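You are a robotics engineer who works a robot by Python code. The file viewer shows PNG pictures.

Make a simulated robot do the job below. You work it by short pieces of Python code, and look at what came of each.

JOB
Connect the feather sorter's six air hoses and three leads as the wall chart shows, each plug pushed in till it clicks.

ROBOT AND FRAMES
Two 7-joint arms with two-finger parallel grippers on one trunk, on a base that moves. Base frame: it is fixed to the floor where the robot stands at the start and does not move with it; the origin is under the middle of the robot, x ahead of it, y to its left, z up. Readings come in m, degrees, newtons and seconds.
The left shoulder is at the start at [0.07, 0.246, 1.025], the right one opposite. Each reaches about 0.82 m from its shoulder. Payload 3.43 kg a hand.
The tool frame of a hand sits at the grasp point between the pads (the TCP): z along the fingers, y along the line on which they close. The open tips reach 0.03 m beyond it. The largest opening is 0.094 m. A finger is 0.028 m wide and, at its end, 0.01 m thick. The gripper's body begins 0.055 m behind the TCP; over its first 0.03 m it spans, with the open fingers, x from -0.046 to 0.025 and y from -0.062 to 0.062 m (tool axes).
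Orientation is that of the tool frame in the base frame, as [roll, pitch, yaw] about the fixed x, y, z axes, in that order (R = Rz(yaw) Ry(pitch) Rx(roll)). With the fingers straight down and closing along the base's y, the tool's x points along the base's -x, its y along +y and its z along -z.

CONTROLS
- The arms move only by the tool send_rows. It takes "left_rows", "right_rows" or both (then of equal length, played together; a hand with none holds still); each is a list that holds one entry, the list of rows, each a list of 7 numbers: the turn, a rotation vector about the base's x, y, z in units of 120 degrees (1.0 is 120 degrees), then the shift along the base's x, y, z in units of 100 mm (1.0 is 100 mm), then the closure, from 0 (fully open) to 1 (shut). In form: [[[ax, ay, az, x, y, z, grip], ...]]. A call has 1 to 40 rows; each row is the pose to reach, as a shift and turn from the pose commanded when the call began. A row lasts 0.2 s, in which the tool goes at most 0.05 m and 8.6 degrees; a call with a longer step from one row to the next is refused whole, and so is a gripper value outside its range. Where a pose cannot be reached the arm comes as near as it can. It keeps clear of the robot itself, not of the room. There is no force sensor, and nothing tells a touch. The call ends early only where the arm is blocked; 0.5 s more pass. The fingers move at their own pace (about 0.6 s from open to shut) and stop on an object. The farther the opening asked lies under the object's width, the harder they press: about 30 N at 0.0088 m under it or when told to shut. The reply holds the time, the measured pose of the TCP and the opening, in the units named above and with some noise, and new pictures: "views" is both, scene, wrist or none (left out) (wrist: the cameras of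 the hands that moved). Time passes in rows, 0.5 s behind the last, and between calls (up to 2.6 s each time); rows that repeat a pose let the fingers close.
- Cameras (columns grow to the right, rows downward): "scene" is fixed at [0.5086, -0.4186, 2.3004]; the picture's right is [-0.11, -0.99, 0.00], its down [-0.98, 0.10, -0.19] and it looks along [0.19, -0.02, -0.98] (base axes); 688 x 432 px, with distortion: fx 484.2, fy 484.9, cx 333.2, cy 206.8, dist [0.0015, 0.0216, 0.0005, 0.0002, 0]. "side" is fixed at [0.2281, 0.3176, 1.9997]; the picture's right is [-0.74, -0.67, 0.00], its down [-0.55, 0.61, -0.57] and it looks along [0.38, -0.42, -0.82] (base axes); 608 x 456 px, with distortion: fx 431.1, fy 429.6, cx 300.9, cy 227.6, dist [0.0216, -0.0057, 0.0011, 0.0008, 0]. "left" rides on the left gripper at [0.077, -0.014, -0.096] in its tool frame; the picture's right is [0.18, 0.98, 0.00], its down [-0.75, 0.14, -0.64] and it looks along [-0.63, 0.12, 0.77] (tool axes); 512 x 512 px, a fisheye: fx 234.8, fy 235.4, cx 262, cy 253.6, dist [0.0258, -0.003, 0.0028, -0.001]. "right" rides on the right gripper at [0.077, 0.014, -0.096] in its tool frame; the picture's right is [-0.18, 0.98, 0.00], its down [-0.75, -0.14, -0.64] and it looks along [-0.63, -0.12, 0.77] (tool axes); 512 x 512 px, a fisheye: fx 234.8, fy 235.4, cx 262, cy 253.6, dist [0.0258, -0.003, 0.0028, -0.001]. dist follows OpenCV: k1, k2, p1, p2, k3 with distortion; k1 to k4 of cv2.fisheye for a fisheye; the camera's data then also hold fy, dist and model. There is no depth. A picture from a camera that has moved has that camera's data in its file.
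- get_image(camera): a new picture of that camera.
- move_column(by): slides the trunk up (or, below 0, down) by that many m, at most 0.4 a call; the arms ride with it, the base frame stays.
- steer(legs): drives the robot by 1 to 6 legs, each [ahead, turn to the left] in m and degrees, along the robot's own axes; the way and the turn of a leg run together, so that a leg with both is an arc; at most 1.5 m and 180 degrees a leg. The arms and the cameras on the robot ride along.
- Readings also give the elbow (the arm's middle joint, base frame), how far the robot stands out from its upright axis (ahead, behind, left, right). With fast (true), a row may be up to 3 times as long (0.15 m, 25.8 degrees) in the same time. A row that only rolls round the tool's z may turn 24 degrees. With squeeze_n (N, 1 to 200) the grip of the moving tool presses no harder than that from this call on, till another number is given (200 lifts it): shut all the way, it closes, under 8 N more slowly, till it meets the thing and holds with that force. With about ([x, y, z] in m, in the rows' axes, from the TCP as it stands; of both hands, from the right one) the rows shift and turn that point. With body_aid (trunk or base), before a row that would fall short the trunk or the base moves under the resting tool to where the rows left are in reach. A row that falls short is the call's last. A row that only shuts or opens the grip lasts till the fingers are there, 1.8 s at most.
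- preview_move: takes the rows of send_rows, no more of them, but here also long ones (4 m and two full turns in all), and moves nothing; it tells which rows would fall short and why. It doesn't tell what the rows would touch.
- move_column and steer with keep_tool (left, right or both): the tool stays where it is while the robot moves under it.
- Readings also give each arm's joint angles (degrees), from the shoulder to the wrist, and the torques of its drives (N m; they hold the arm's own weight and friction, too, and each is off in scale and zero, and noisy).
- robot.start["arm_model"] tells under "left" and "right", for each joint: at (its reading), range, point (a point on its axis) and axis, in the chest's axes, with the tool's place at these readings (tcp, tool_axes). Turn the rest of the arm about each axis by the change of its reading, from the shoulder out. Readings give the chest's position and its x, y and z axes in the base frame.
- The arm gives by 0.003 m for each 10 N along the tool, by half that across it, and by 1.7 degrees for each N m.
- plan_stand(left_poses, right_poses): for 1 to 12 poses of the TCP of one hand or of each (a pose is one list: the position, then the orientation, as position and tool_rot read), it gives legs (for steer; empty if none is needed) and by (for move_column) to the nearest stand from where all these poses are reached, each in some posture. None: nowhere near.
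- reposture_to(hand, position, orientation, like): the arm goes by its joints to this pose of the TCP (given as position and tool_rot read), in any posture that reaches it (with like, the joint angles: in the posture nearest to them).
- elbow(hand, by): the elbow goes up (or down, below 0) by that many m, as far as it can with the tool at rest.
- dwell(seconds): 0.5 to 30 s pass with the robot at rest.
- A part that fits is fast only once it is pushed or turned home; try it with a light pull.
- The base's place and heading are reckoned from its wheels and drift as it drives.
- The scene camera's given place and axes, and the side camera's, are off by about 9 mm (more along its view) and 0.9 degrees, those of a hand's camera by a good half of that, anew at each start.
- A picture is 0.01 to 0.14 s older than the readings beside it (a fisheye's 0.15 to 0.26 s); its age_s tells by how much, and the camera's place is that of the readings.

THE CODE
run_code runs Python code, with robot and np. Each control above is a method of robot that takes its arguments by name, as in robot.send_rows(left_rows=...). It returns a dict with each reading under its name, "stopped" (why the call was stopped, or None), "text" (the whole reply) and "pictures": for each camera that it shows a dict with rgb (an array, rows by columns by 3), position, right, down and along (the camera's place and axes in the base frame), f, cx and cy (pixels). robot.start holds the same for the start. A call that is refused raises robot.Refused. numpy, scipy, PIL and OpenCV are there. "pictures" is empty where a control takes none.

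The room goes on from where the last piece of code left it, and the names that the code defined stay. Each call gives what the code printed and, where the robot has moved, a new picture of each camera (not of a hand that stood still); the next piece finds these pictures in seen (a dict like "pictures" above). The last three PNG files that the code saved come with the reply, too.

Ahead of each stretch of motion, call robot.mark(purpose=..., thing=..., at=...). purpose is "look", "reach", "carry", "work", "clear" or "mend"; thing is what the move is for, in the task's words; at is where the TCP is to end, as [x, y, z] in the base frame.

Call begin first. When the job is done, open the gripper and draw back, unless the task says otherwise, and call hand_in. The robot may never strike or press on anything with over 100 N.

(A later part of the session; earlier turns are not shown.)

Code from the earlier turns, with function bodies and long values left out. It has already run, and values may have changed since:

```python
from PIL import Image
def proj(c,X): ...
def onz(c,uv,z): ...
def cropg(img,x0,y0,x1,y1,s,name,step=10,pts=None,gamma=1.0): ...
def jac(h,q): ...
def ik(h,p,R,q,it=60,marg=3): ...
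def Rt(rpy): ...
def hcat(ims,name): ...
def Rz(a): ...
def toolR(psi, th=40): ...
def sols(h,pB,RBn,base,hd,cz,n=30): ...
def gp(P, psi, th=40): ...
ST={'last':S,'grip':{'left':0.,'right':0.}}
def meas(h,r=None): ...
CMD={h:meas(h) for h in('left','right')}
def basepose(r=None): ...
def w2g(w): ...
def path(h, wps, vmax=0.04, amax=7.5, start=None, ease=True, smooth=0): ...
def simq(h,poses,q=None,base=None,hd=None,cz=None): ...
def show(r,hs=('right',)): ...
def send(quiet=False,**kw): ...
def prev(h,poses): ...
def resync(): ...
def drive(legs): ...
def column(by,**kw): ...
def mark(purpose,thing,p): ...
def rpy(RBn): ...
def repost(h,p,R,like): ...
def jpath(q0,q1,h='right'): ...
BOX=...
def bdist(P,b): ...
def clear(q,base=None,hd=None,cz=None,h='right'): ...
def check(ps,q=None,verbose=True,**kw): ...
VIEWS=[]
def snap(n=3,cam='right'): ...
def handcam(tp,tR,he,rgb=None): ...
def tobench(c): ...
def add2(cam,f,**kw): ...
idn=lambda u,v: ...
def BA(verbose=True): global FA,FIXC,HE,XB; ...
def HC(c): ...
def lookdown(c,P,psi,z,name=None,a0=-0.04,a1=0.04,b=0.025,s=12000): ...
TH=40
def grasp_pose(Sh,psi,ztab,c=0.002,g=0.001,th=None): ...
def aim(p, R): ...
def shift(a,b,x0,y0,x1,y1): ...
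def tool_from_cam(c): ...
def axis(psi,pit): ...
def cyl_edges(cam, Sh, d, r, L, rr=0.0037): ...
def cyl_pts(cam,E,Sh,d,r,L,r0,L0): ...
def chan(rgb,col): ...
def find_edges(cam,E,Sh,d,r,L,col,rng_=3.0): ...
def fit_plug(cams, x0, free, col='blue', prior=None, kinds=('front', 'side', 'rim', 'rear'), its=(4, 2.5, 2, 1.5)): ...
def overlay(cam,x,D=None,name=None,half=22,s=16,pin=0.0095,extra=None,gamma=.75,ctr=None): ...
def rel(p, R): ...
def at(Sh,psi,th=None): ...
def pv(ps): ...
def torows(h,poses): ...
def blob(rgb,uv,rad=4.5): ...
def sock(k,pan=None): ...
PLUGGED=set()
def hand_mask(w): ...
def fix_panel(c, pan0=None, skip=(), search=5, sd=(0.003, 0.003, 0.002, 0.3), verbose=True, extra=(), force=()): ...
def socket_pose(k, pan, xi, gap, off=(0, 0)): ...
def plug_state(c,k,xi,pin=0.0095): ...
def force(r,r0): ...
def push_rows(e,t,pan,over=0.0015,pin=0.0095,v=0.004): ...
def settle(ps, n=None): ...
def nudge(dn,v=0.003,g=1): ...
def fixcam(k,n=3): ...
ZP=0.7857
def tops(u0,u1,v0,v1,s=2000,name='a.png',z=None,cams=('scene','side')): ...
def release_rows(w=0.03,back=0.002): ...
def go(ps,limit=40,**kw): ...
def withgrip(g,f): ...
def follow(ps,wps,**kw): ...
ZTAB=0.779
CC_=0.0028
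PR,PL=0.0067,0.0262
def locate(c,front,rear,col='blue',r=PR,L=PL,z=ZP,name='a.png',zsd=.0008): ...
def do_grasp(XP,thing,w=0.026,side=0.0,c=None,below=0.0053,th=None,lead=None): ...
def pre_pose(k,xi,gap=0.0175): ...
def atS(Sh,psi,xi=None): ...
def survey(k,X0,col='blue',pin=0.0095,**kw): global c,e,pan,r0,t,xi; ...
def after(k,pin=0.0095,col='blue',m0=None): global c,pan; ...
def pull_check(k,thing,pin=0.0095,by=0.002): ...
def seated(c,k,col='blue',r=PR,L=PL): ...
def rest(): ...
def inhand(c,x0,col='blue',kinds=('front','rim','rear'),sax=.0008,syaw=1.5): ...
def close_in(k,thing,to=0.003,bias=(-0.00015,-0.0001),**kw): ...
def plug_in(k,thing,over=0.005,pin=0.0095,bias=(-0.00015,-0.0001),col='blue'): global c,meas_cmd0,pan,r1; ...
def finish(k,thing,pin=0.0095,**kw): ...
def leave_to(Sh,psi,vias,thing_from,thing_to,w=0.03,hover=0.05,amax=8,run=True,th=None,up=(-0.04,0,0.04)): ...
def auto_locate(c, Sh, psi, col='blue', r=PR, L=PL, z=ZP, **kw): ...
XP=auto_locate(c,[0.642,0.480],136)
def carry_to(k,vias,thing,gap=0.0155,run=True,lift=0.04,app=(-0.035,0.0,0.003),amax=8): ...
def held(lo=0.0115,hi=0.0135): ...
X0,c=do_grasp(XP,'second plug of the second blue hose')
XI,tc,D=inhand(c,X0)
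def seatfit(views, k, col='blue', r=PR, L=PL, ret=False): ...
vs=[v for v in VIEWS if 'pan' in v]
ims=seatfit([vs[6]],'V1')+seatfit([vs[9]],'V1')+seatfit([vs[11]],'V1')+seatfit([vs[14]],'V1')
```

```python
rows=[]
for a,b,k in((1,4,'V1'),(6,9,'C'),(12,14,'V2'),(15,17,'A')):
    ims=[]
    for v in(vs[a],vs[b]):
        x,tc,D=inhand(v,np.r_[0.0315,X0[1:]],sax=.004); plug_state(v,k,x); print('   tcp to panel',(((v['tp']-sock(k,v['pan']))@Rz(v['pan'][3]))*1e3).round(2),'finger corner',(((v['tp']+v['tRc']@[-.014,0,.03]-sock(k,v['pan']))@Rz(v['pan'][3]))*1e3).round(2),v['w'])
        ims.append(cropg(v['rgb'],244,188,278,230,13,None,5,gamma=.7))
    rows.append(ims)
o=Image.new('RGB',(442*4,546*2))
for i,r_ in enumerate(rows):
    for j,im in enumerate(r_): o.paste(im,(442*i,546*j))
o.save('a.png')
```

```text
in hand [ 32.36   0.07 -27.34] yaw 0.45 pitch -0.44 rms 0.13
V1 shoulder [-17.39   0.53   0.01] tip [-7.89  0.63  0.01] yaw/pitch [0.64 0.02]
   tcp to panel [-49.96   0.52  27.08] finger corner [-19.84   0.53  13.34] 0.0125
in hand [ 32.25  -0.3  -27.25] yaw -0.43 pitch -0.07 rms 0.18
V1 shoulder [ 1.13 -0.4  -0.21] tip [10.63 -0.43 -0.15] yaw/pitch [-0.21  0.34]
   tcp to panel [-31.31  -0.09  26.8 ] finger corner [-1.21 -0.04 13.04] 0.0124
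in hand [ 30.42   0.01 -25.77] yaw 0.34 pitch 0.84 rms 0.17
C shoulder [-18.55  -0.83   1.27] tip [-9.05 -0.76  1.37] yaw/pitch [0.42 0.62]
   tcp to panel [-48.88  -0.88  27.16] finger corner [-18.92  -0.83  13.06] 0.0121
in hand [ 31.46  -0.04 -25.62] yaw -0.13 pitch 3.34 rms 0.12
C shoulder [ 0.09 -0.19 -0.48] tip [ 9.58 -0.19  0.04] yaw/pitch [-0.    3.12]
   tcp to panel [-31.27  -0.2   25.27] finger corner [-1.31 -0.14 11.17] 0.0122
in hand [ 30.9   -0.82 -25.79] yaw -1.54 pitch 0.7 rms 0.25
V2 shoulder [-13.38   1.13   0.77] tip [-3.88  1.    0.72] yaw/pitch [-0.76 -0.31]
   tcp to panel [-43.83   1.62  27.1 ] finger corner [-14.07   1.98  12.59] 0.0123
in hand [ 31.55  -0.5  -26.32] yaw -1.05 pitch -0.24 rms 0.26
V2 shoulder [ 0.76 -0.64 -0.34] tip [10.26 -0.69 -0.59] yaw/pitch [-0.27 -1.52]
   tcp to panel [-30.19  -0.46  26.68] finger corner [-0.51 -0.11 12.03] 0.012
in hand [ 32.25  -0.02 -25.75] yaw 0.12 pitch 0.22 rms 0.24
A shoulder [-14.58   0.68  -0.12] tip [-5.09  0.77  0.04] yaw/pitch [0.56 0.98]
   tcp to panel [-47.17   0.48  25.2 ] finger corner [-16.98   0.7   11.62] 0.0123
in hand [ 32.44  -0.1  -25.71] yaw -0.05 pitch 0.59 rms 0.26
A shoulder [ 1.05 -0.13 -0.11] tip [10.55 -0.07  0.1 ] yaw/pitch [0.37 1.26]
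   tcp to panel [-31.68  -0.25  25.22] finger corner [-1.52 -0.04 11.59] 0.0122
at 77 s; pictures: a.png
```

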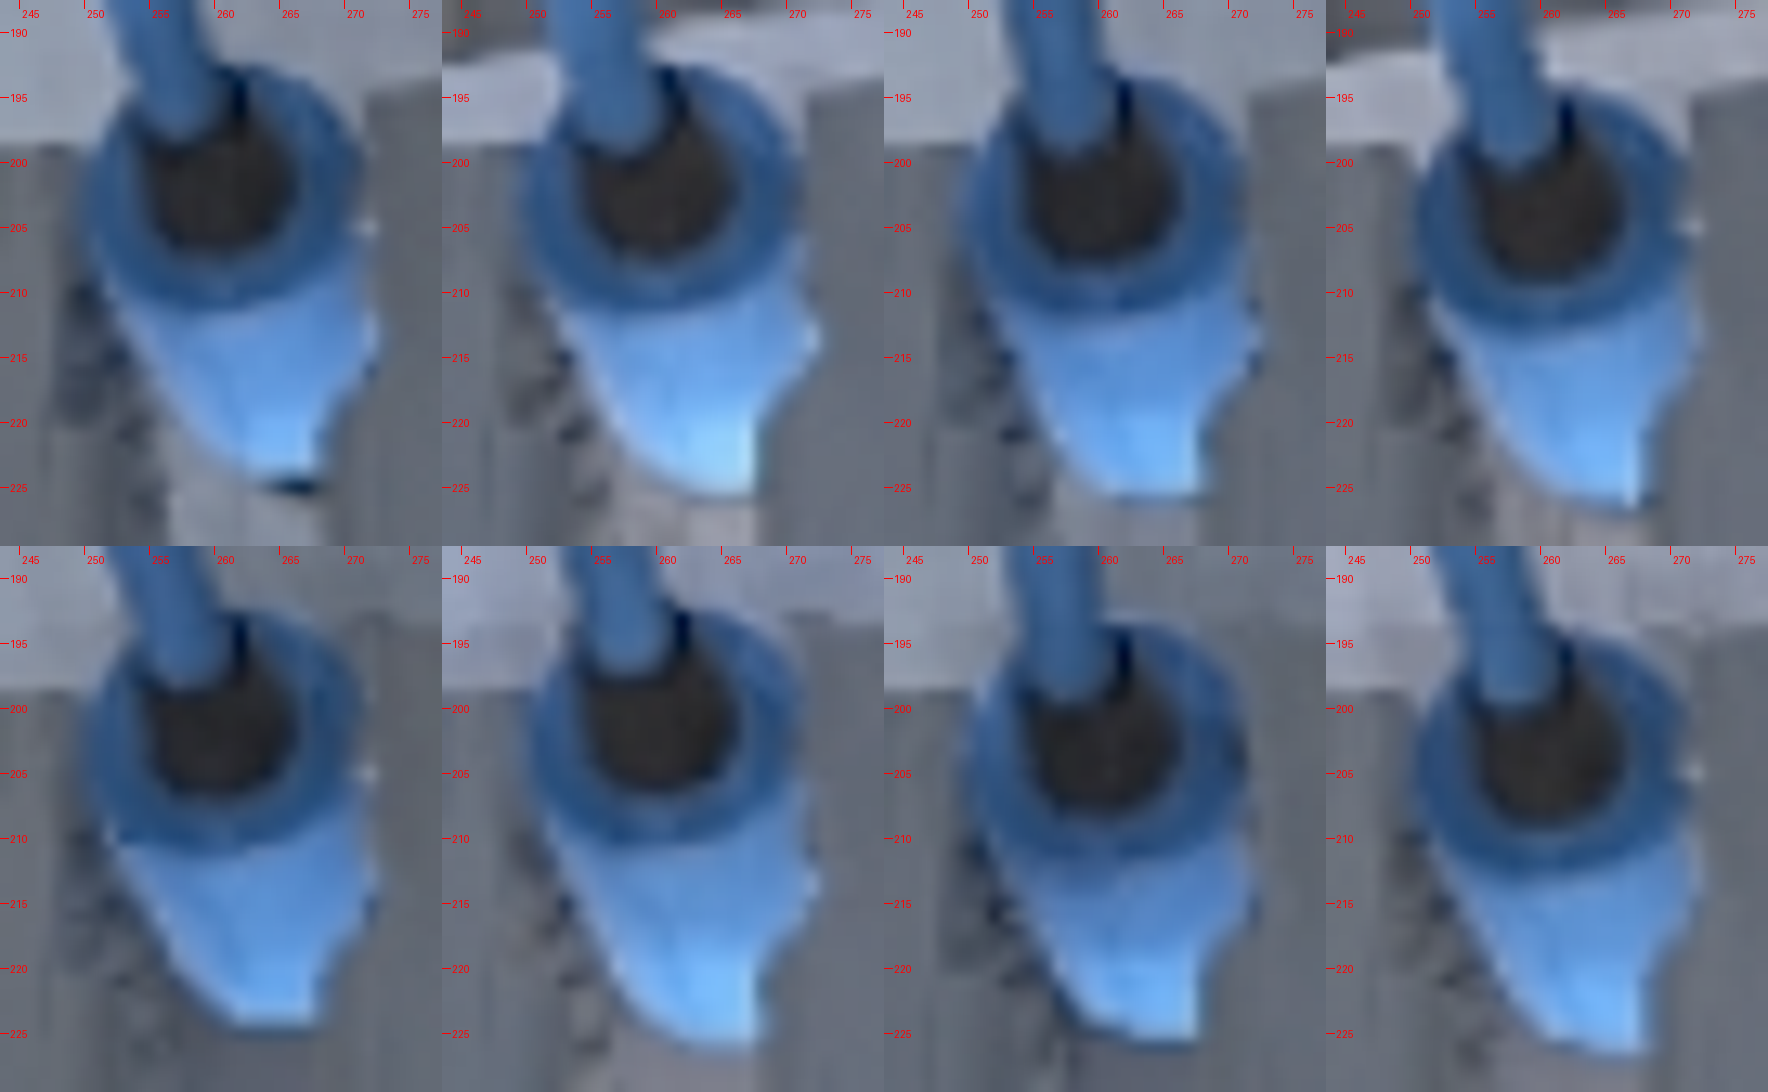

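```python
BOX['bwall'][0][0]=1.097; BOX['sorter'][0][1]=-0.292
def arc(base,hd,s,turn):
    n=50; b=np.array(base,float); h=hd
    for i in range(n):
        h+=turn/n/2; b=b+s/n*np.array([np.cos(np.radians(h)),np.sin(np.radians(h))]); h+=turn/n/2
    return b,h
def ride(pose,b0,h0,b1,h1):
    R=Rz(h1-h0); return R@(pose[0]-np.r_[b0,0])+np.r_[b1,0],R@pose[1]
b0,h0=basepose(); b1,h1=arc(b0,h0,-1.04,13); print(b1,h1)
G=w2g(0.03); ps=release_rows(); p1,R1=ps[-1][:2]
ps=follow(ps,[(p1+[-0.04,0,0.03],R1,G,0.022),(np.array([0.76,0.30,1.02]),toolR(60),G)],smooth=1.2,amax=8); rs=check(ps); prev('right',ps); PS_LEAVE=ps
q=rs[-1][0]; pose=ride(ps[-1],b0,h0,b1,h1); print(pose[0])
pg,Rg=grasp_pose([0.989,-0.722],94,ZTAB,c=CC_)
kw=dict(base=b1,hd=h1)
p2=path('right',[(pg+[0,0,0.05],Rg,G),(pg,Rg,G)],start=pose); rs=check(p2,q,**kw); q=rs[-1][0]
for tgt,psi,th in (([0.80,-0.66,1.38],45,85),([0.74,-0.62,1.38],45,85),([0.74,-0.62,1.38],30,70)):
    p3=path('right',[(pg+[0,0,0.05],Rg,1),(np.array(tgt),toolR(psi,th),1)],start=(pg,Rg)); rs=check(p3,q,**kw); print(len(p3),[round(x_[0][5]) for x_ in rs[::2]], ride(p3[-1],b1,h1,b0,h0)[0])
```

```text
[ 0.2146 -1.0112] 102.39253297690674
sim ok True end q [149.  -1. -86. 115.  98. -71. -71.] el [0.38 0.24 1.27] clear 0.052 ('hand', 'sorter')
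preview 14 every row is in reach
[ 0.7871 -0.5928  1.02  ]
sim ok True end q [ 167.   66. -106.   63.  100.  -91.  -97.] el [ 0.71 -0.82  1.11] clear 0.022 ('wrist', 'bwall')
sim ok True end q [ 150.  -17. -114.  101.  111.  -64.  -49.] el [ 0.35 -0.77  1.28] clear 0.022 ('wrist', 'bwall')
17 [-93, -94, -92, -89, -86, -81, -76, -69, -64] [0.7574 0.2316 1.38  ]
sim ok True end q [ 131.  -20. -127.  105.  121.  -75.  -35.] el [ 0.32 -0.71  1.22] clear 0.022 ('wrist', 'bwall')
18 [-93, -93, -91, -88, -84, -80, -74, -72, -75] [0.708  0.2841 1.38  ]
sim ok True end q [ 133.  -19. -124.   91.   90.  -75.   -8.] el [ 0.33 -0.72  1.23] clear 0.022 ('wrist', 'bwall')
18 [-93, -92, -88, -84, -80, -76, -72, -70, -74] [0.708  0.2841 1.38  ]
at 77 s; pictures: scene, side
```

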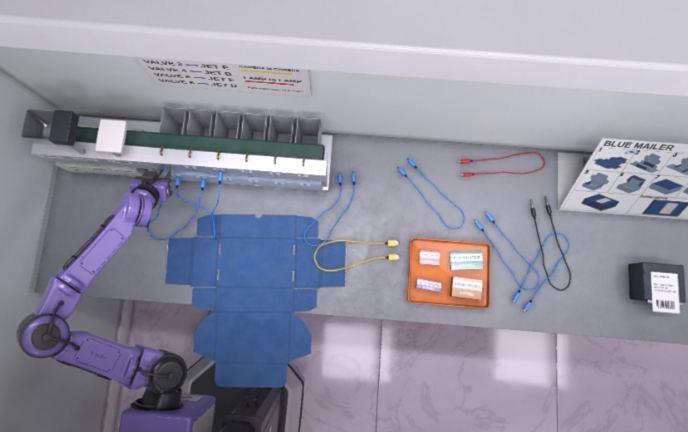

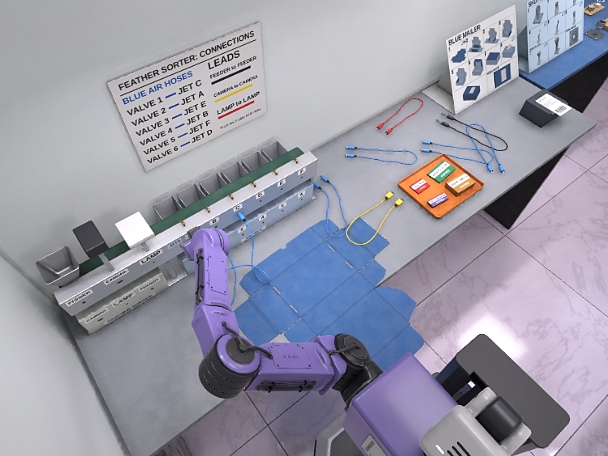

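```python
for s_,tn in((-1.10,12),(-1.16,12)):
    b1,h1=arc(b0,h0,s_,tn); kw=dict(base=b1,hd=h1); print('==',b1,h1)
    q=simq('right',PS_LEAVE)[-1][0]; pose=ride(PS_LEAVE[-1],b0,h0,b1,h1)
    p2=path('right',[(pg+[0,0,0.05],Rg,G),(pg,Rg,G)],start=pose); rs=check(p2,q,**kw); qg=rs[-1][0]
    for tgt,psi,th in (([0.74,0.15,1.38],10,60),([0.72,0.22,1.38],30,55),([0.76,0.10,1.38],0,70)):
        tp_=ride((np.array(tgt),toolR(psi,th)),b0,h0,b1,h1)
        p3=path('right',[(pg+[0,0,0.05],Rg,1),(*tp_,1)],start=(pg,Rg)); rs=check(p3,qg,**kw); q=rs[-1][0]
        p4=path('right',[(np.array([0.66,0.15,1.28]),toolR(15,55),1),(np.array([0.68,0.33,1.0]),toolR(20,40),1),(np.array([0.82,0.418,0.865]),toolR(0),1),(np.array([0.87,0.418,0.856]),toolR(0),1)],start=(np.array(tgt),toolR(psi,th))); rs=check(p4,q,base=b0,hd=h0); print('   q6',[round(x_[0][5]) for x_ in rs[::2]],'q2',[round(x_[0][1]) for x_ in rs[::2]])
```

```text
== [ 0.2112 -1.072 ] 101.39253297690765
sim ok True end q [157.  65. -91.  60.  95. -85. -93.] el [ 0.7  -0.87  1.11] clear 0.022 ('wrist', 'bwall')
sim ok True end q [ 147.  -10. -128.   84.   82.  -84.   -8.] el [ 0.39 -0.82  1.28] clear 0.022 ('wrist', 'bwall')
sim ok True end q [  69.    8. -106.   81.  131.  -76.   28.] el [0.43 0.35 0.93] clear 0.033 ('hand', 'sorter')
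   q6 [-84, -88, -95, -97, -99, -102, -101, -91, -83, -77] q2 [-12, -20, -20, -20, -20, -20, -20, -14, -7, 4]
sim ok True end q [ 155.  -12. -115.   79.   86.  -94.  -10.] el [ 0.38 -0.85  1.29] clear 0.022 ('wrist', 'bwall')
sim ok True end q [  69.    8. -106.   81.  132.  -77.   29.] el [0.43 0.35 0.93] clear 0.033 ('hand', 'sorter')
   q6 [-92, -95, -95, -96, -99, -102, -101, -92, -83, -78] q2 [-15, -19, -20, -20, -20, -20, -20, -14, -7, 4]
sim ok True end q [ 141.   -7. -134.   92.   85.  -70.  -18.] el [ 0.39 -0.8   1.26] clear 0.022 ('wrist', 'bwall')
sim ok True end q [  68.    8. -107.   81.  132.  -77.   29.] el [0.43 0.35 0.93] clear 0.033 ('hand', 'sorter')
   q6 [-72, -80, -95, -96, -99, -102, -103, -93, -84, -78] q2 [-9, -20, -20, -20, -20, -20, -20, -14, -7, 4]
== [ 0.2169 -1.1316] 101.39253297690765
sim ok True end q [147.  64. -79.  58.  94. -80. -89.] el [ 0.7  -0.9   1.11] clear 0.022 ('wrist', 'bwall')
sim ok True end q [ 147.  -10. -126.   84.   81.  -83.   -8.] el [ 0.39 -0.88  1.28] clear 0.022 ('wrist', 'bwall')
sim ok True end q [  69.    8. -106.   81.  131.  -76.   28.] el [0.43 0.35 0.93] clear 0.033 ('hand', 'sorter')
   q6 [-83, -88, -95, -97, -99, -102, -101, -91, -83, -77] q2 [-13, -20, -20, -20, -20, -20, -20, -14, -7, 4]
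sim ok True end q [ 155.  -13. -114.   79.   84.  -93.   -9.] el [ 0.39 -0.91  1.29] clear 0.022 ('wrist', 'bwall')
sim ok True end q [  69.    8. -106.   81.  132.  -77.   29.] el [0.43 0.35 0.93] clear 0.033 ('hand', 'sorter')
   q6 [-92, -95, -95, -96, -99, -102, -101, -92, -83, -78] q2 [-16, -19, -20, -20, -20, -20, -20, -14, -7, 4]
sim ok True end q [ 142.   -8. -133.   92.   83.  -68.  -17.] el [ 0.4  -0.86  1.27] clear 0.017 ('wrist', 'easel')
sim ok True end q [  68.    8. -107.   81.  132.  -77.   29.] el [0.43 0.35 0.93] clear 0.033 ('hand', 'sorter')
   q6 [-70, -80, -95, -96, -99, -102, -103, -93, -84, -78] q2 [-10, -20, -20, -20, -20, -20, -20, -14, -7, 4]
at 77 s; pictures: none, as the robot has not moved
```

```python
b1,h1=arc(b0,h0,-1.13,12); kw=dict(base=b1,hd=h1)
q=simq('right',PS_LEAVE)[-1][0]; pose=ride(PS_LEAVE[-1],b0,h0,b1,h1)
p2=path('right',[(pg+[0,0,0.05],Rg,G),(pg,Rg,G)],start=pose); qg=check(p2,q,**kw)[-1][0]
def summ(rs): 
    Q=np.array([x_[0] for x_ in rs]); print('    min',Q.min(0).round(),'max',Q.max(0).round())
for tgt,psi,th,dz in (([0.68,0.25,1.35],80,40,0),([0.70,0.20,1.35],70,45,0),([0.70,0.20,1.35],70,40,0.12),([0.66,0.22,1.35],60,40,0.2)):
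    print(tgt,psi,th,dz)
    tp_=ride((np.array(tgt)-[0,0,dz],toolR(psi,th)),b0,h0,b1,h1)
    p3=path('right',[(pg+[0,0,0.05],Rg,1),(*tp_,1)],start=(pg,Rg)); rs=check(p3,qg,**kw); q=rs[-1][0]; summ(rs)
    p4=path('right',[(np.array([0.68,0.34,1.08]),toolR(50,40),1),(np.array([0.82,0.418,0.875]),toolR(0),1),(np.array([0.87,0.418,0.856]),toolR(0),1)],start=(np.array(tgt),toolR(psi,th))); rs=check(p4,q,base=b0+[0,.1*(dz>0)],hd=h0,cz=1.025+dz); summ(rs)
```

```text
sim ok True end q [152.  64. -85.  59.  94. -82. -91.] el [ 0.7  -0.88  1.11] clear 0.022 ('wrist', 'bwall')
[0.68, 0.25, 1.35] 80 40 0
sim ok True end q [ 167.   -1. -101.   64.  111. -140.  -13.] el [ 0.45 -0.92  1.31] clear 0.022 ('wrist', 'bwall')
    min [ 153.   -1. -101.   60.   90. -140.  -90.] max [167.  62. -87.  88. 111. -84. -13.]
sim ok True end q [ 83.   5. -92.  81. 111. -61.  20.] el [0.42 0.37 0.99] clear 0.033 ('hand', 'sorter')
    min [  83.  -20. -113.   70.  111. -136.  -39.] max [163.   5. -92. 122. 125. -61.  20.]
[0.7, 0.2, 1.35] 70 45 0
sim ok True end q [ 167.   -2. -110.   69.  109. -133.  -19.] el [ 0.45 -0.93  1.31] clear 0.022 ('wrist', 'bwall')
    min [ 153.   -2. -110.   60.   92. -133.  -90.] max [167.  62. -87.  89. 109. -84. -19.]
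sim ok True end q [ 85.   5. -91.  81. 109. -59.  20.] el [0.42 0.37 1.  ] clear 0.033 ('hand', 'sorter')
    min [  85.  -20. -115.   75.  109. -131.  -40.] max [163.   5. -91. 122. 123. -59.  20.]
[0.7, 0.2, 1.35] 70 40 0.12
sim ok True end q [ 165.   -9. -104.   96.   88. -111.  -45.] el [ 0.41 -0.92  1.31] clear 0.022 ('wrist', 'bwall')
    min [ 153.   -9. -104.   60.   88. -111.  -90.] max [165.  62. -87.  99.  96. -84. -45.]
sim ok True end q [110.  22. -54.  92. 108. -13. -42.] el [0.49 0.44 1.22] clear 0.033 ('hand', 'sorter')
    min [ 110.  -12. -117.   92.   89. -118.  -79.] max [167.  22. -54. 141. 136. -13. -42.]
[0.66, 0.22, 1.35] 60 40 0.2
sim ok True end q [ 149.  -20. -111.  120.   94. -102.  -52.] el [ 0.34 -0.86  1.27] clear 0.022 ('wrist', 'bwall')
    min [ 149.  -20. -111.   60.   88. -102.  -90.] max [156.  62. -87. 120.  97. -84. -52.]
sim ok False end q [101.  30. -43.  83. 149.  -7. -86.] el [0.52 0.43 1.25] clear 0.033 ('hand', 'sorter')
    min [ 101.  -13. -120.   83.   89. -104.  -96.] max [154.  30. -43. 141. 158.  -7. -64.]
at 77 s; pictures: none, as the robot has not moved
```

```python
ps=PS_LEAVE
mark('clear','hose plug in JET A',ps[-1][0]); r=go(ps); rest(); c=snap(); 
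pan,dr,ob=fix_panel(c); cropg(c['rgb'],0,0,512,310,3.2,'a.png',20)
hcat(seatfit([c],'A')+[seated(c,'A')],'b.png') if proj(HC(c),sock('A'))[0][0]>30 else None
mark('reach','red LAMP lead',ride(ps[-1],b0,h0,b1,h1)[0])
r=drive([[-1.13,12]])
```

```text
t 80.7 stopped None base [0.1081 0.0211] 89.39 cz 1.024 out [0.417, 0.272, 0.315, 0.686]
right p [0.7615 0.3011 1.02  ] err [1.5 1.1 0. ] [ 0.05 -0.12 -0.07] w 0.0305 q [148.5, -0.7, -86.2, 114.7, 98.2, -71.5, -70.8] el [0.38 0.24 1.27] tq [7.97, -5.8, -4.31, -7.25, 0.57, 0.16, -0.03]
pan [ 0.9038  0.1793  0.8283 -0.2662] dr [ 0.08 -0.05] {'lFEEDER': (-0.1, -0.0), 'lLAMP': (-0.0, 0.1), 'lCAMERA': (0.0, 0.0), 'uLAMP': (0.0, -0.0), 'uFEEDER': (0.0, 0.0)}
A seat mm [ 0.6  -0.42 -0.08] yaw/pitch [-0.2  1.3] rms 0.17
A seat [-1.14 -0.24  0.17] 0.34
t 87.3 stopped None base [ 0.1949 -1.1121] 100.09 cz 1.0231 out [0.416, 0.272, 0.315, 0.686]
right p [ 0.7848 -0.7124  1.0201] err [0. 0. 0.] [0. 0. 0.] w 0.0305 q [148.5, -0.7, -86.2, 114.7, 98.2, -71.5, -70.8] el [ 0.43 -0.84  1.27] tq [7.33, -6.35, -4.47, -7.03, 0.58, 0.27, -0.04]
at 87 s; pictures: scene, right, left, side, a.png, b.png
```

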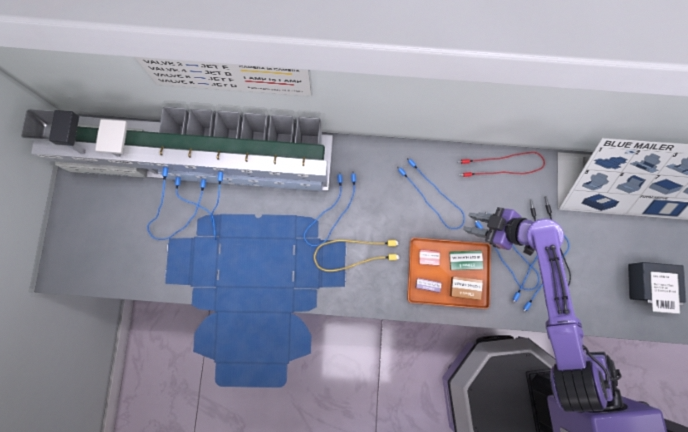

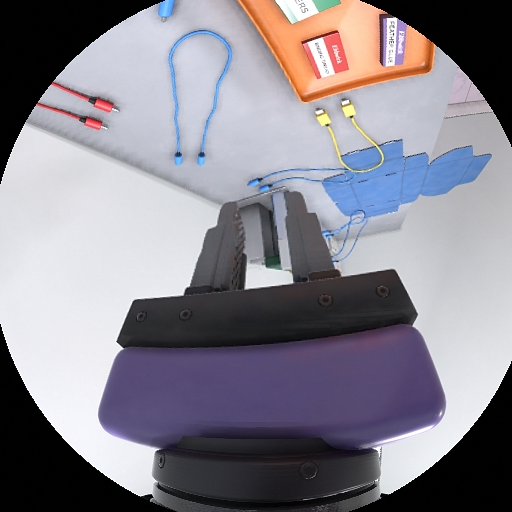

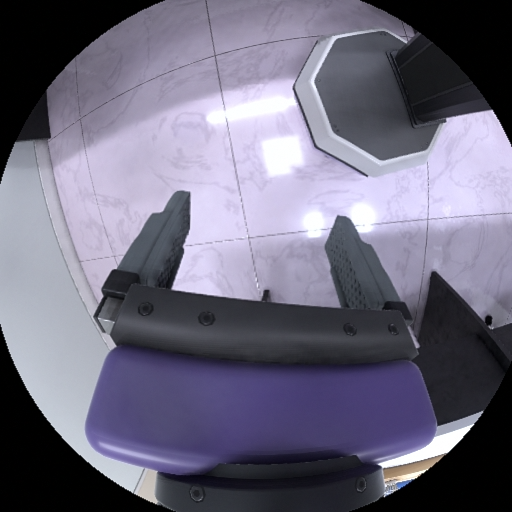

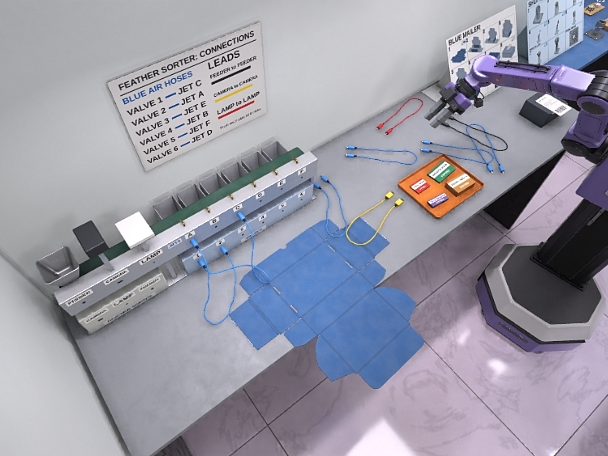

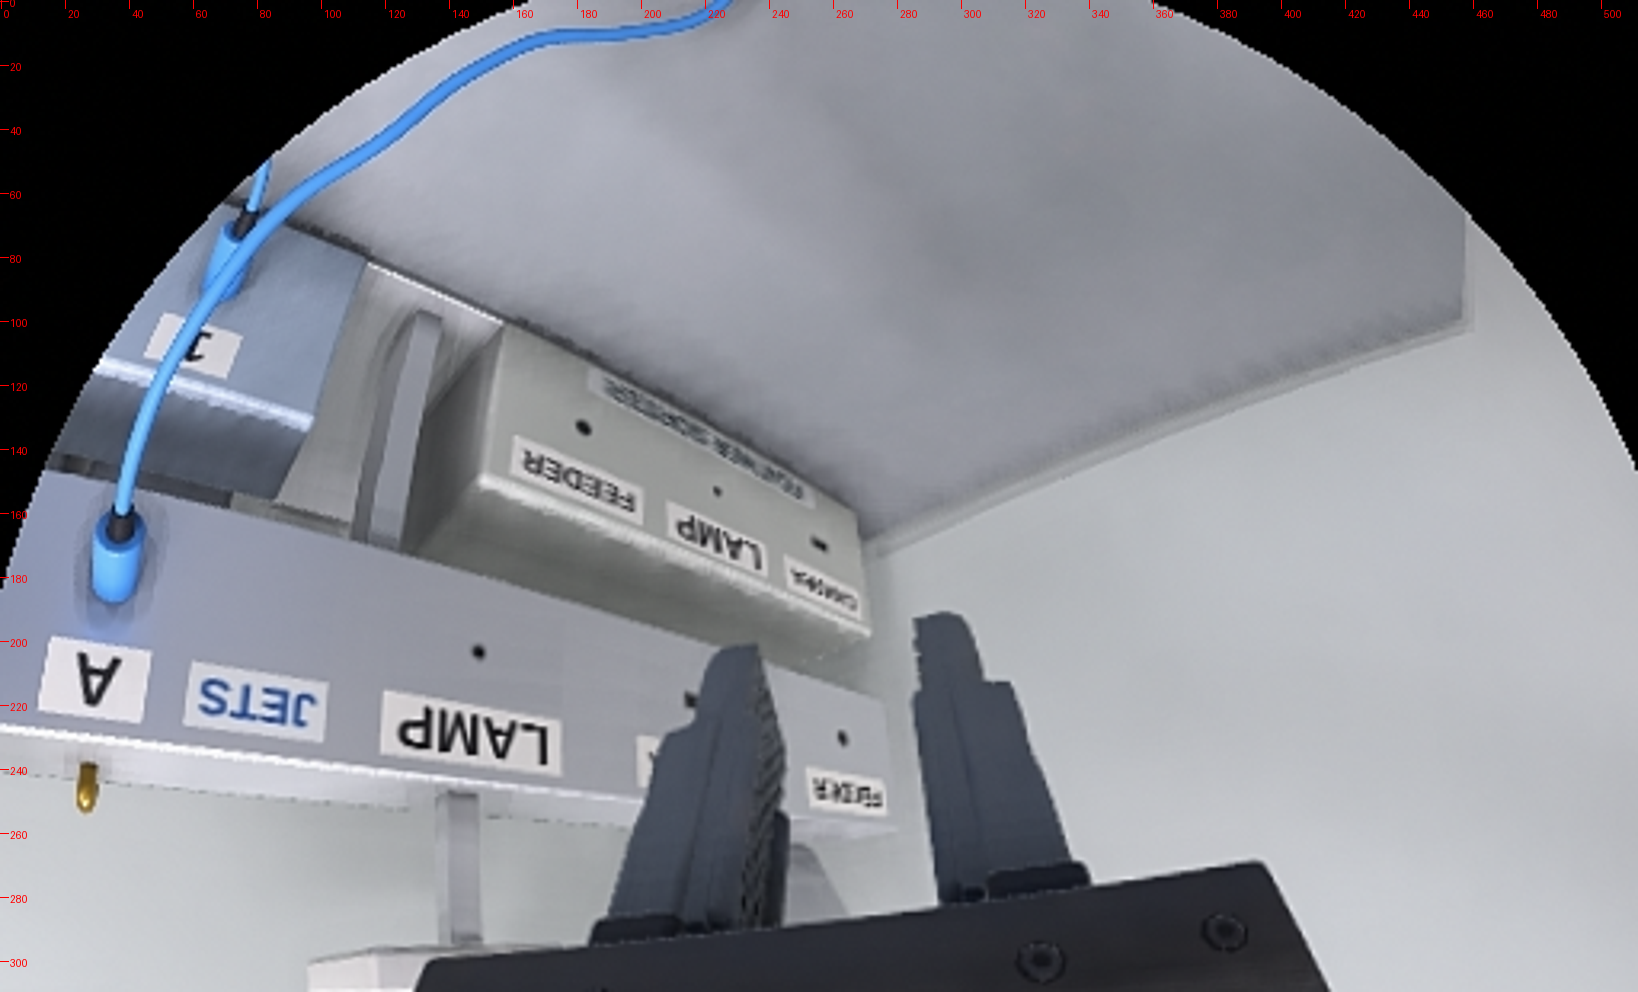

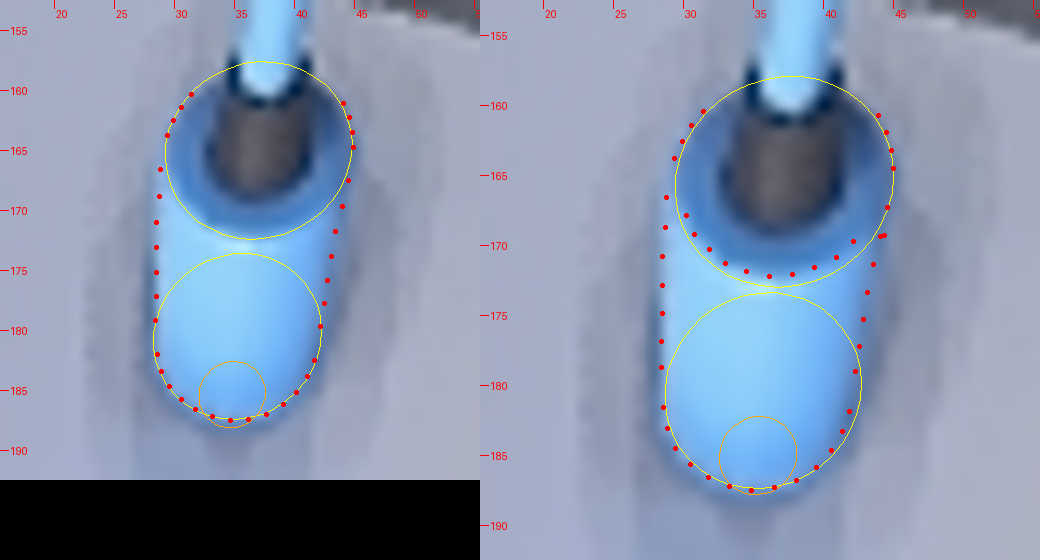

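```python
c=snap(4); hc=HC(c); VR=c
cropg(c['rgb'],65,85,130,140,16,'a.png',5)
cropg(c['rgb'],305,92,365,132,18,'b.png',5)
hcat([lookdown(hc,[0.99,-0.735],98,ZP-.001,a0=-0.04,a1=0.04,b=0.02,s=11000),lookdown(hc,[1.034,-0.728],98,ZP-.001,a0=-0.04,a1=0.04,b=0.02,s=11000)],'c.png')
```

```text
at 87 s; pictures: a.png, b.png, c.png
```

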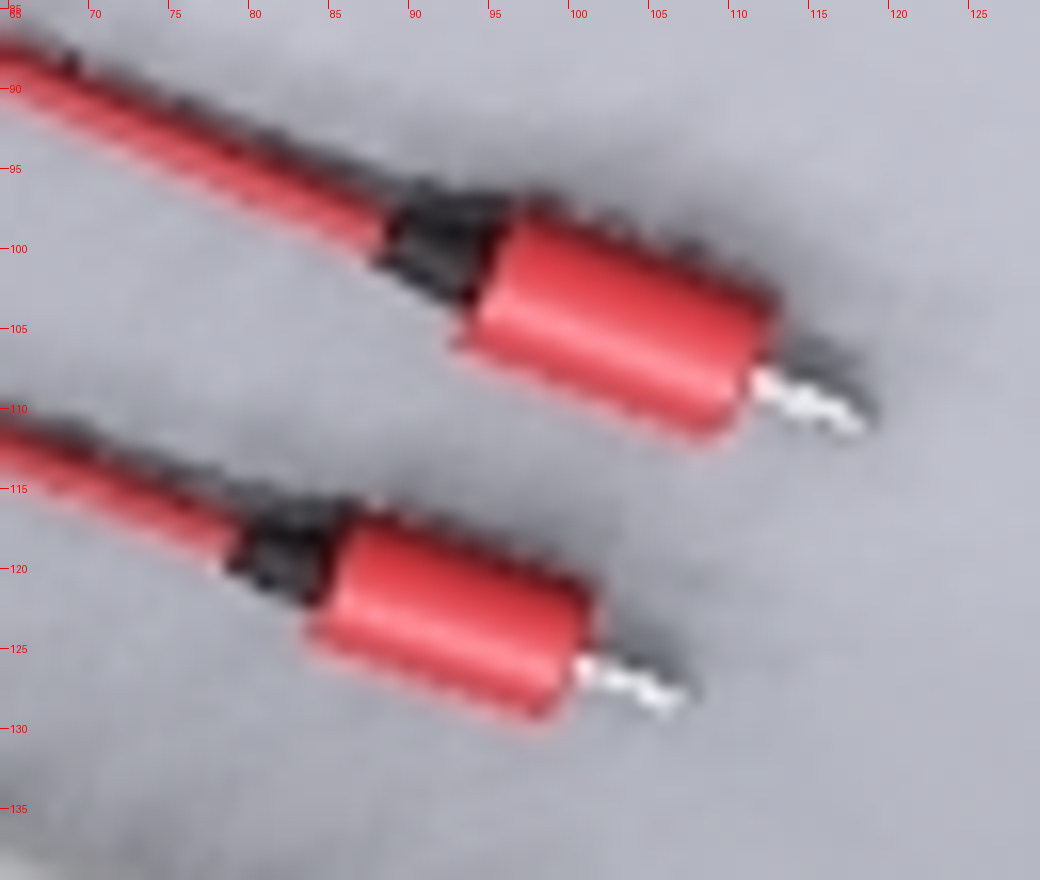

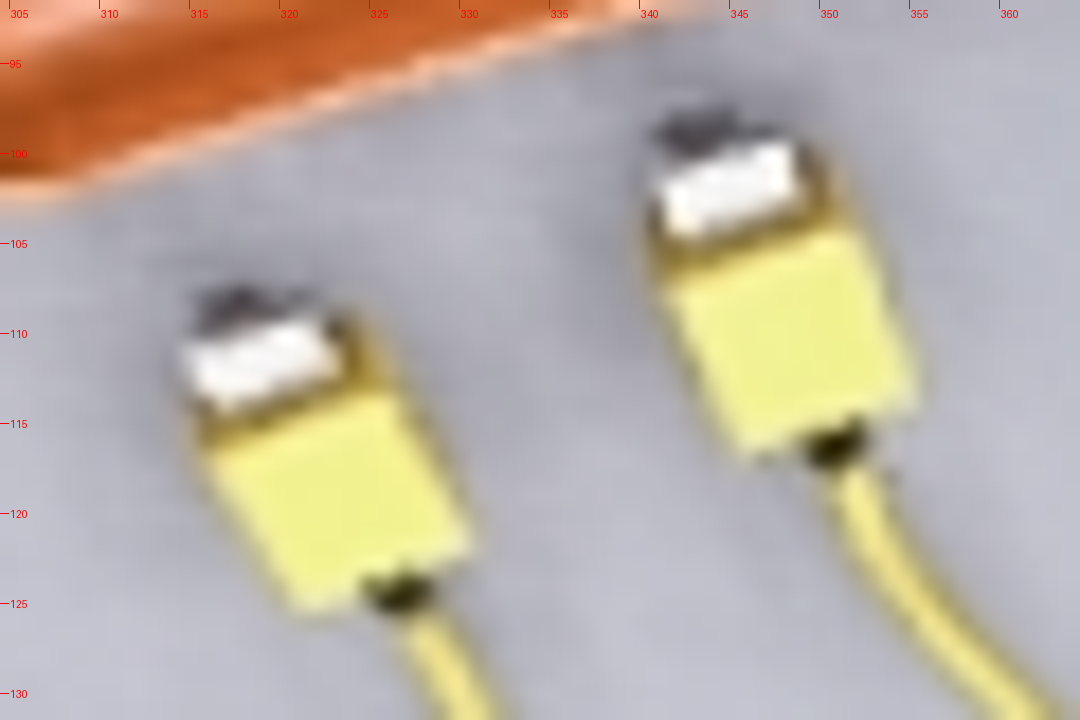

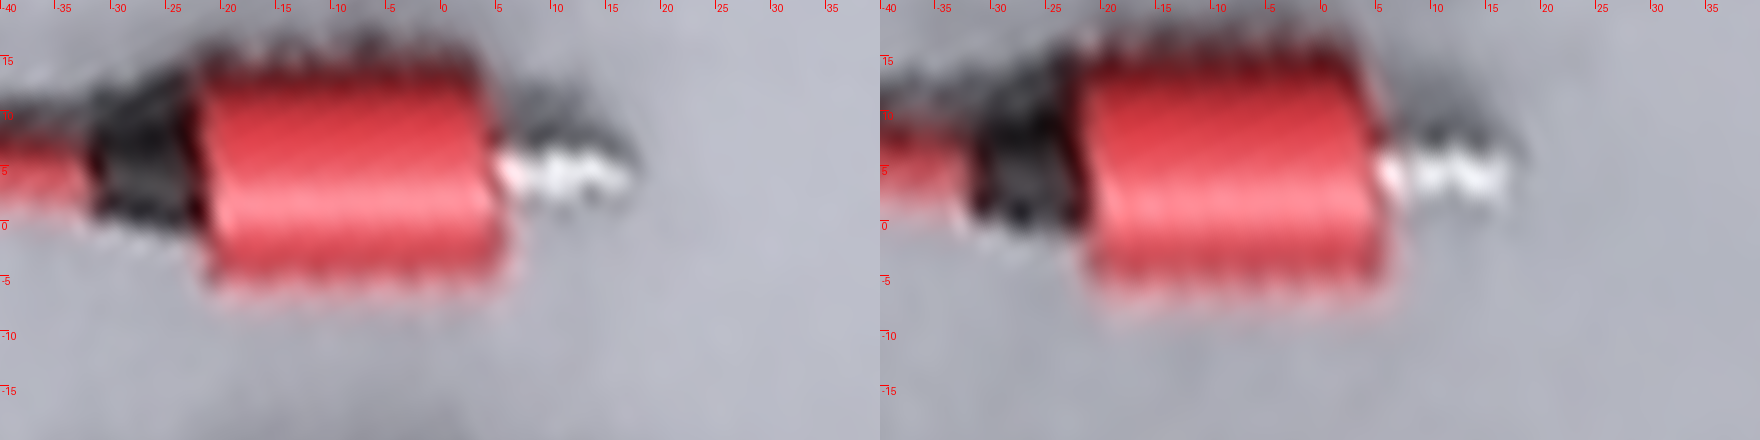

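```python
print('wall foot',onz(hc,[(60,141),(120,165),(180,190)],ZTAB).round(3))
def hover_to(Sh,psi,vias,thing,w=0.03,hover=0.05,run=True,th=None,amax=8):
    G=w2g(w); pg,Rg=grasp_pose(Sh,psi,ZTAB,c=CC_,th=th)
    ps=path('right',[(np.array(P,float),toolR(a,TH),G) for P,a in vias]+[(pg+[0,0,hover],Rg,G)],smooth=1.2,amax=amax)
    full=follow(ps,[(pg,Rg,G)]); rs=check(full)
    if prev('right',full[:40]) and run:
        mark('reach',thing,pg); go(ps,quiet=True); rest(); show(ST['last']); cc=snap()
        cropg(cc['rgb'],60,0,460,280,3,'b.png',20); return cc
BOX['bwall'][0][0]=1.092
c=hover_to([0.9844,-0.7312],95,[],'plug of the red LAMP lead')
XP=auto_locate(c,[0.9844,-0.7312],98,col='red')
```

```text
wall foot [[ 1.113 -0.764  0.779]
 [ 1.113 -0.631  0.779]
 [ 1.112 -0.46   0.779]]
sim ok True end q [149.  67. -81.  52.  93. -84. -87.] el [ 0.69 -0.9   1.09] clear 0.019 ('wrist', 'bwall')
preview 10 every row is in reach
t 89.9 stopped None base [ 0.1949 -1.1121] 99.99 cz 1.0233 out [0.417, 0.272, 0.315, 0.885]
right p [ 0.9868 -0.7642  0.8639] err [-0.5 -0.3  1.9] [ 0.11 -0.07 -0.07] w 0.0305 q [153.4, 61.4, -86.1, 54.8, 93.3, -87.7, -83.8] el [ 0.68 -0.9   1.12] tq [2.54, -16.13, -1.9, -6.87, 0.64, 0.15, -0.07]
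plug [ 0.9829 -0.7302  0.7863 99.4933  0.7835  0.0067  0.0262] rms 0.17 | free size [99.7179  1.7354  0.0068  0.0256]
at 90 s; pictures: scene, right, side, b.png, a.png
```

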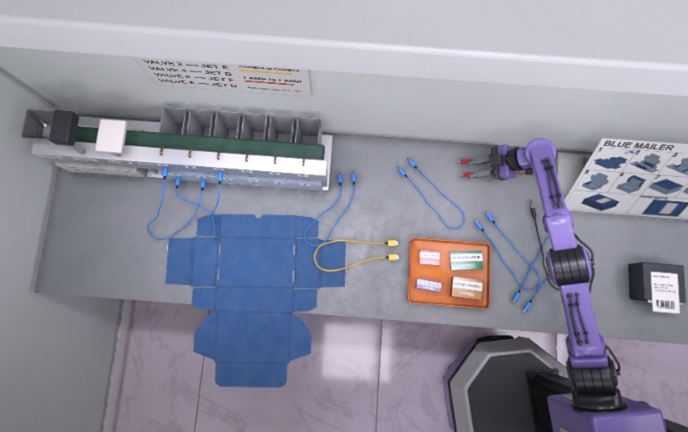

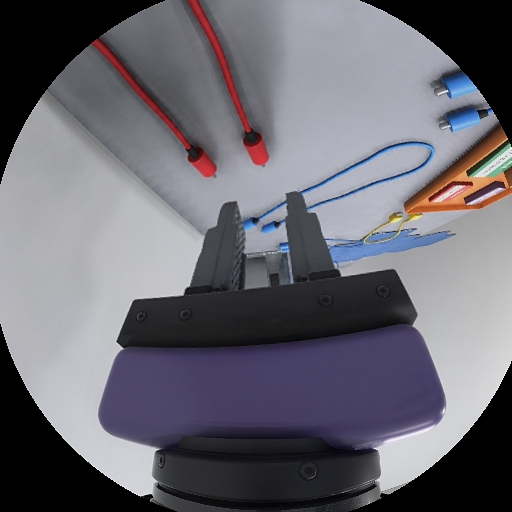

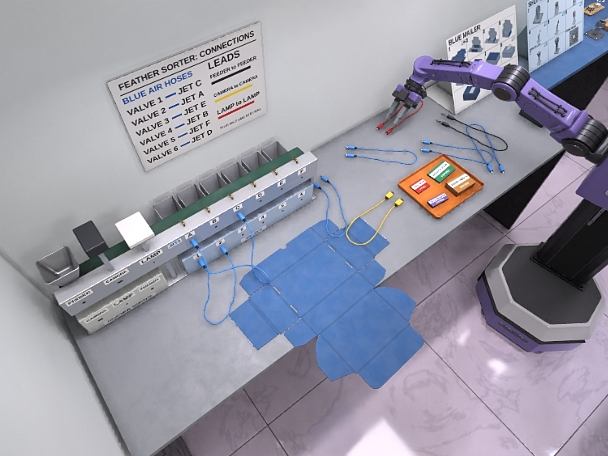

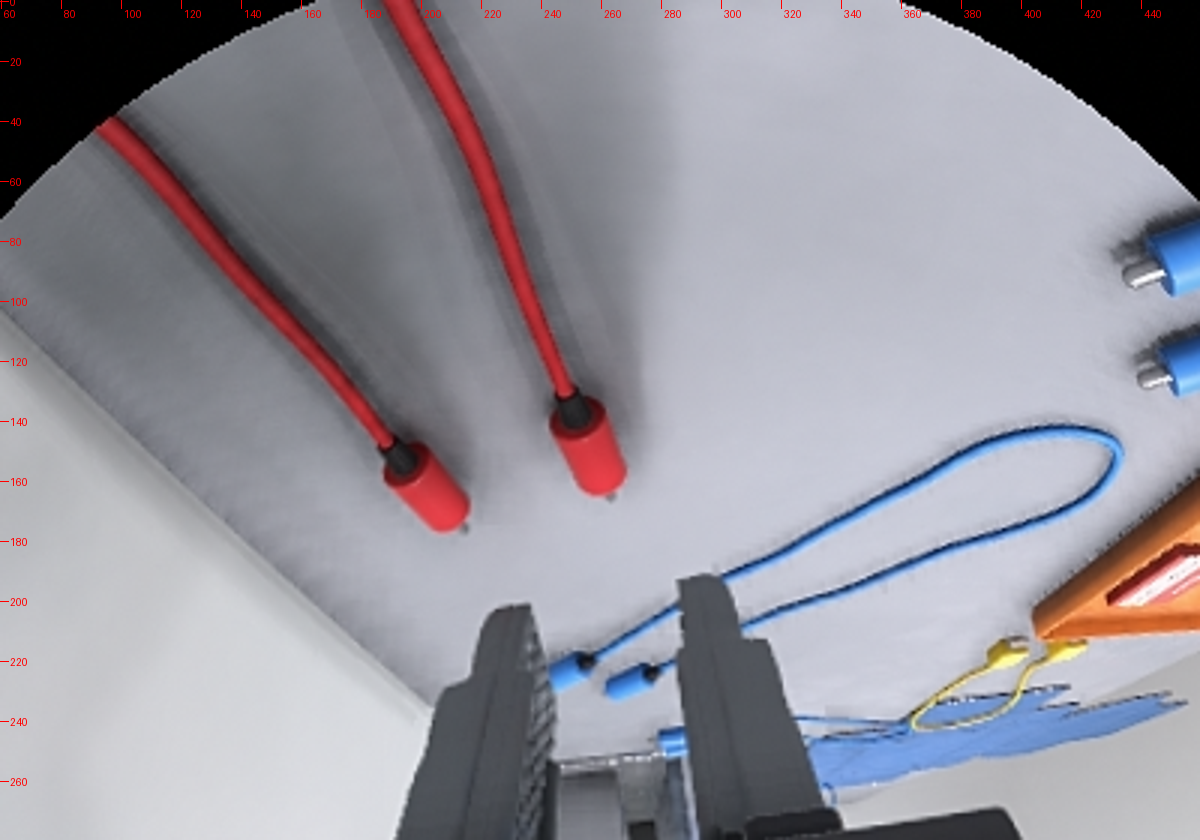

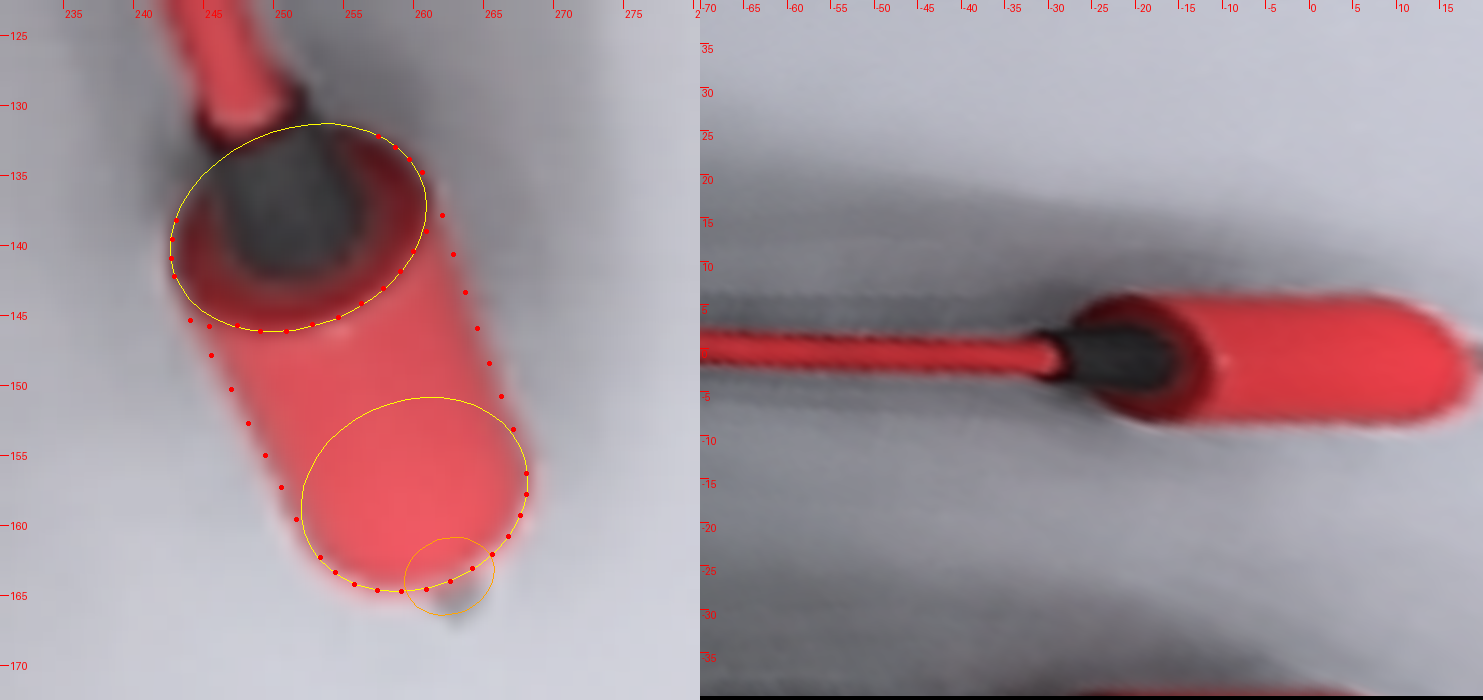

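```python
BOX['bwall'][0][0]=1.108
X0,c=do_grasp(XP,'plug of the red LAMP lead')
XI,tc,D=inhand(c,X0,'red'); overlay(tc,XI,D[0],'a.png',half=30,s=10,pin=.014)
b1,h1=basepose(); bL,hL=np.array([0.108,0.02]),89.4
carryL=(np.array([0.66,0.22,1.41]),toolR(60,62))
cp_=ride(carryL,bL,hL,b1,h1); print(cp_[0])
ps=path('right',[(CMD['right'][0]+[0,0,0.05],None,1,0.025),(np.array([0.96,-0.76,1.08]),toolR(90,52),1),(np.array([0.90,-0.76,1.32]),toolR(78,66),1),(*cp_,1)],smooth=1.5,vmax=0.042); rs=check(ps); summ(rs); prev('right',ps)
```

```text
sim ok True end q [150.  71. -79.  45.  89. -88. -86.] el [ 0.7  -0.91  1.08] clear 0.024 ('wrist', 'bwall')
t 91.7 stopped None base [ 0.1949 -1.1121] 99.99 cz 1.0234 out [0.417, 0.272, 0.315, 0.888]
right p [ 0.9884 -0.7619  0.8112] err [-0.4  0.3  0.2] [-0.18 -0.11 -0.27] w 0.0126 q [150.6, 70.2, -79.6, 46.7, 89.0, -87.0, -86.3] el [ 0.7  -0.91  1.08] tq [2.01, -14.5, -1.21, -6.73, 0.25, 0.17, 0.01]
expected in hand [ 32.3   0.3 -24.8]
in hand [ 28.88  -0.04 -24.47] yaw -0.58 pitch -0.41 rms 0.22
[ 0.7007 -0.814   1.41  ]
sim ok True end q [ 165.  -14. -112.   78.  107. -115.  -19.] el [ 0.37 -0.95  1.3 ] clear 0.024 ('wrist', 'bwall')
    min [ 152.  -14. -112.   46.   90. -115.  -85.] max [167.  70. -81.  78. 115. -89. -19.]
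preview 20 every row is in reach
at 92 s; pictures: scene, right, side, a.png
```

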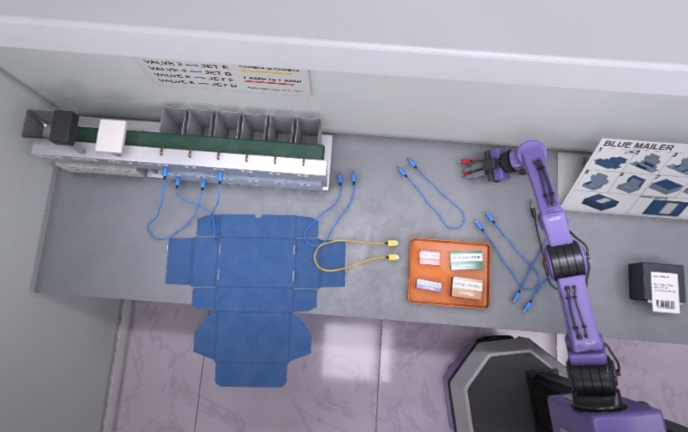

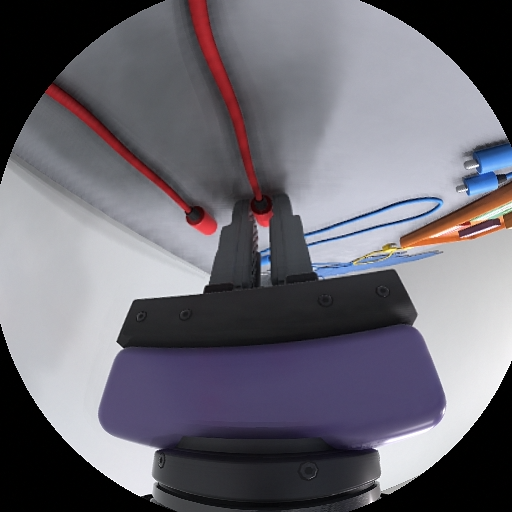

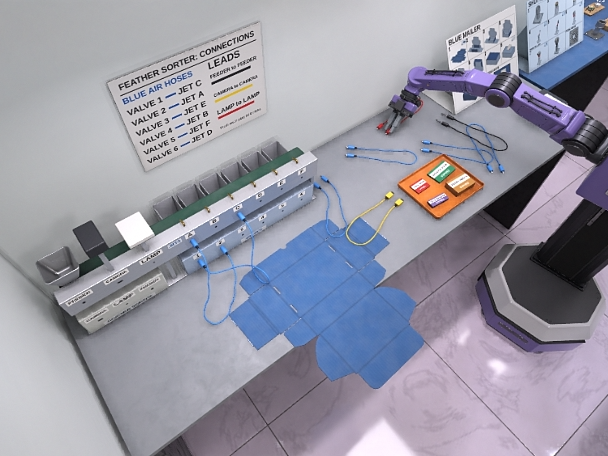

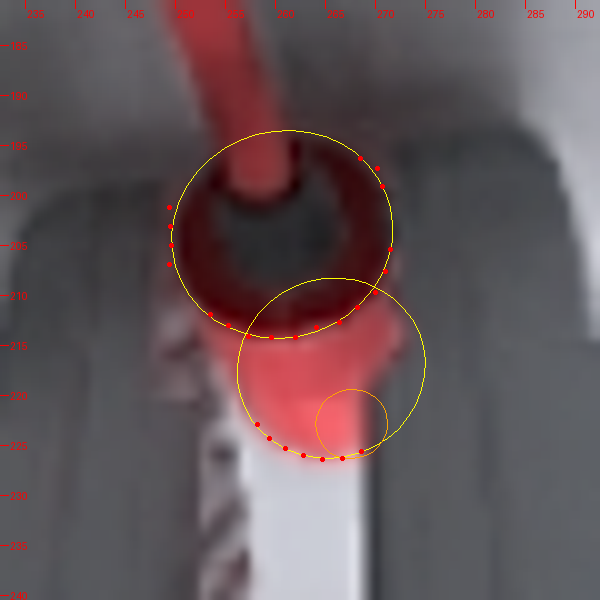

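```python
mark('carry','red LAMP lead',cp_[0]); r=go(ps); rest(); c=snap()
sd_=fixcam('side'); sc_=fixcam('scene')
a=cropg(sd_['rgb'],370,0,560,200,4.5,None,20); b=cropg(sc_['rgb'],430,130,630,330,4.5,None,20); hcat([a,b],'a.png')
```

```text
t 96.3 stopped None base [ 0.1949 -1.1121] 99.99 cz 1.0232 out [0.417, 0.272, 0.314, 0.58]
right p [ 0.7017 -0.814   1.4108] err [1.  0.  0.8] [-0.02  0.26 -0.06] w 0.0125 q [161.2, -12.2, -117.8, 77.6, 115.6, -120.4, -17.2] el [ 0.38 -0.93  1.3 ] tq [3.51, -3.19, -1.32, -6.98, 0.79, 0.8, 0.01]
at 103 s; pictures: scene, right, side, a.png
```

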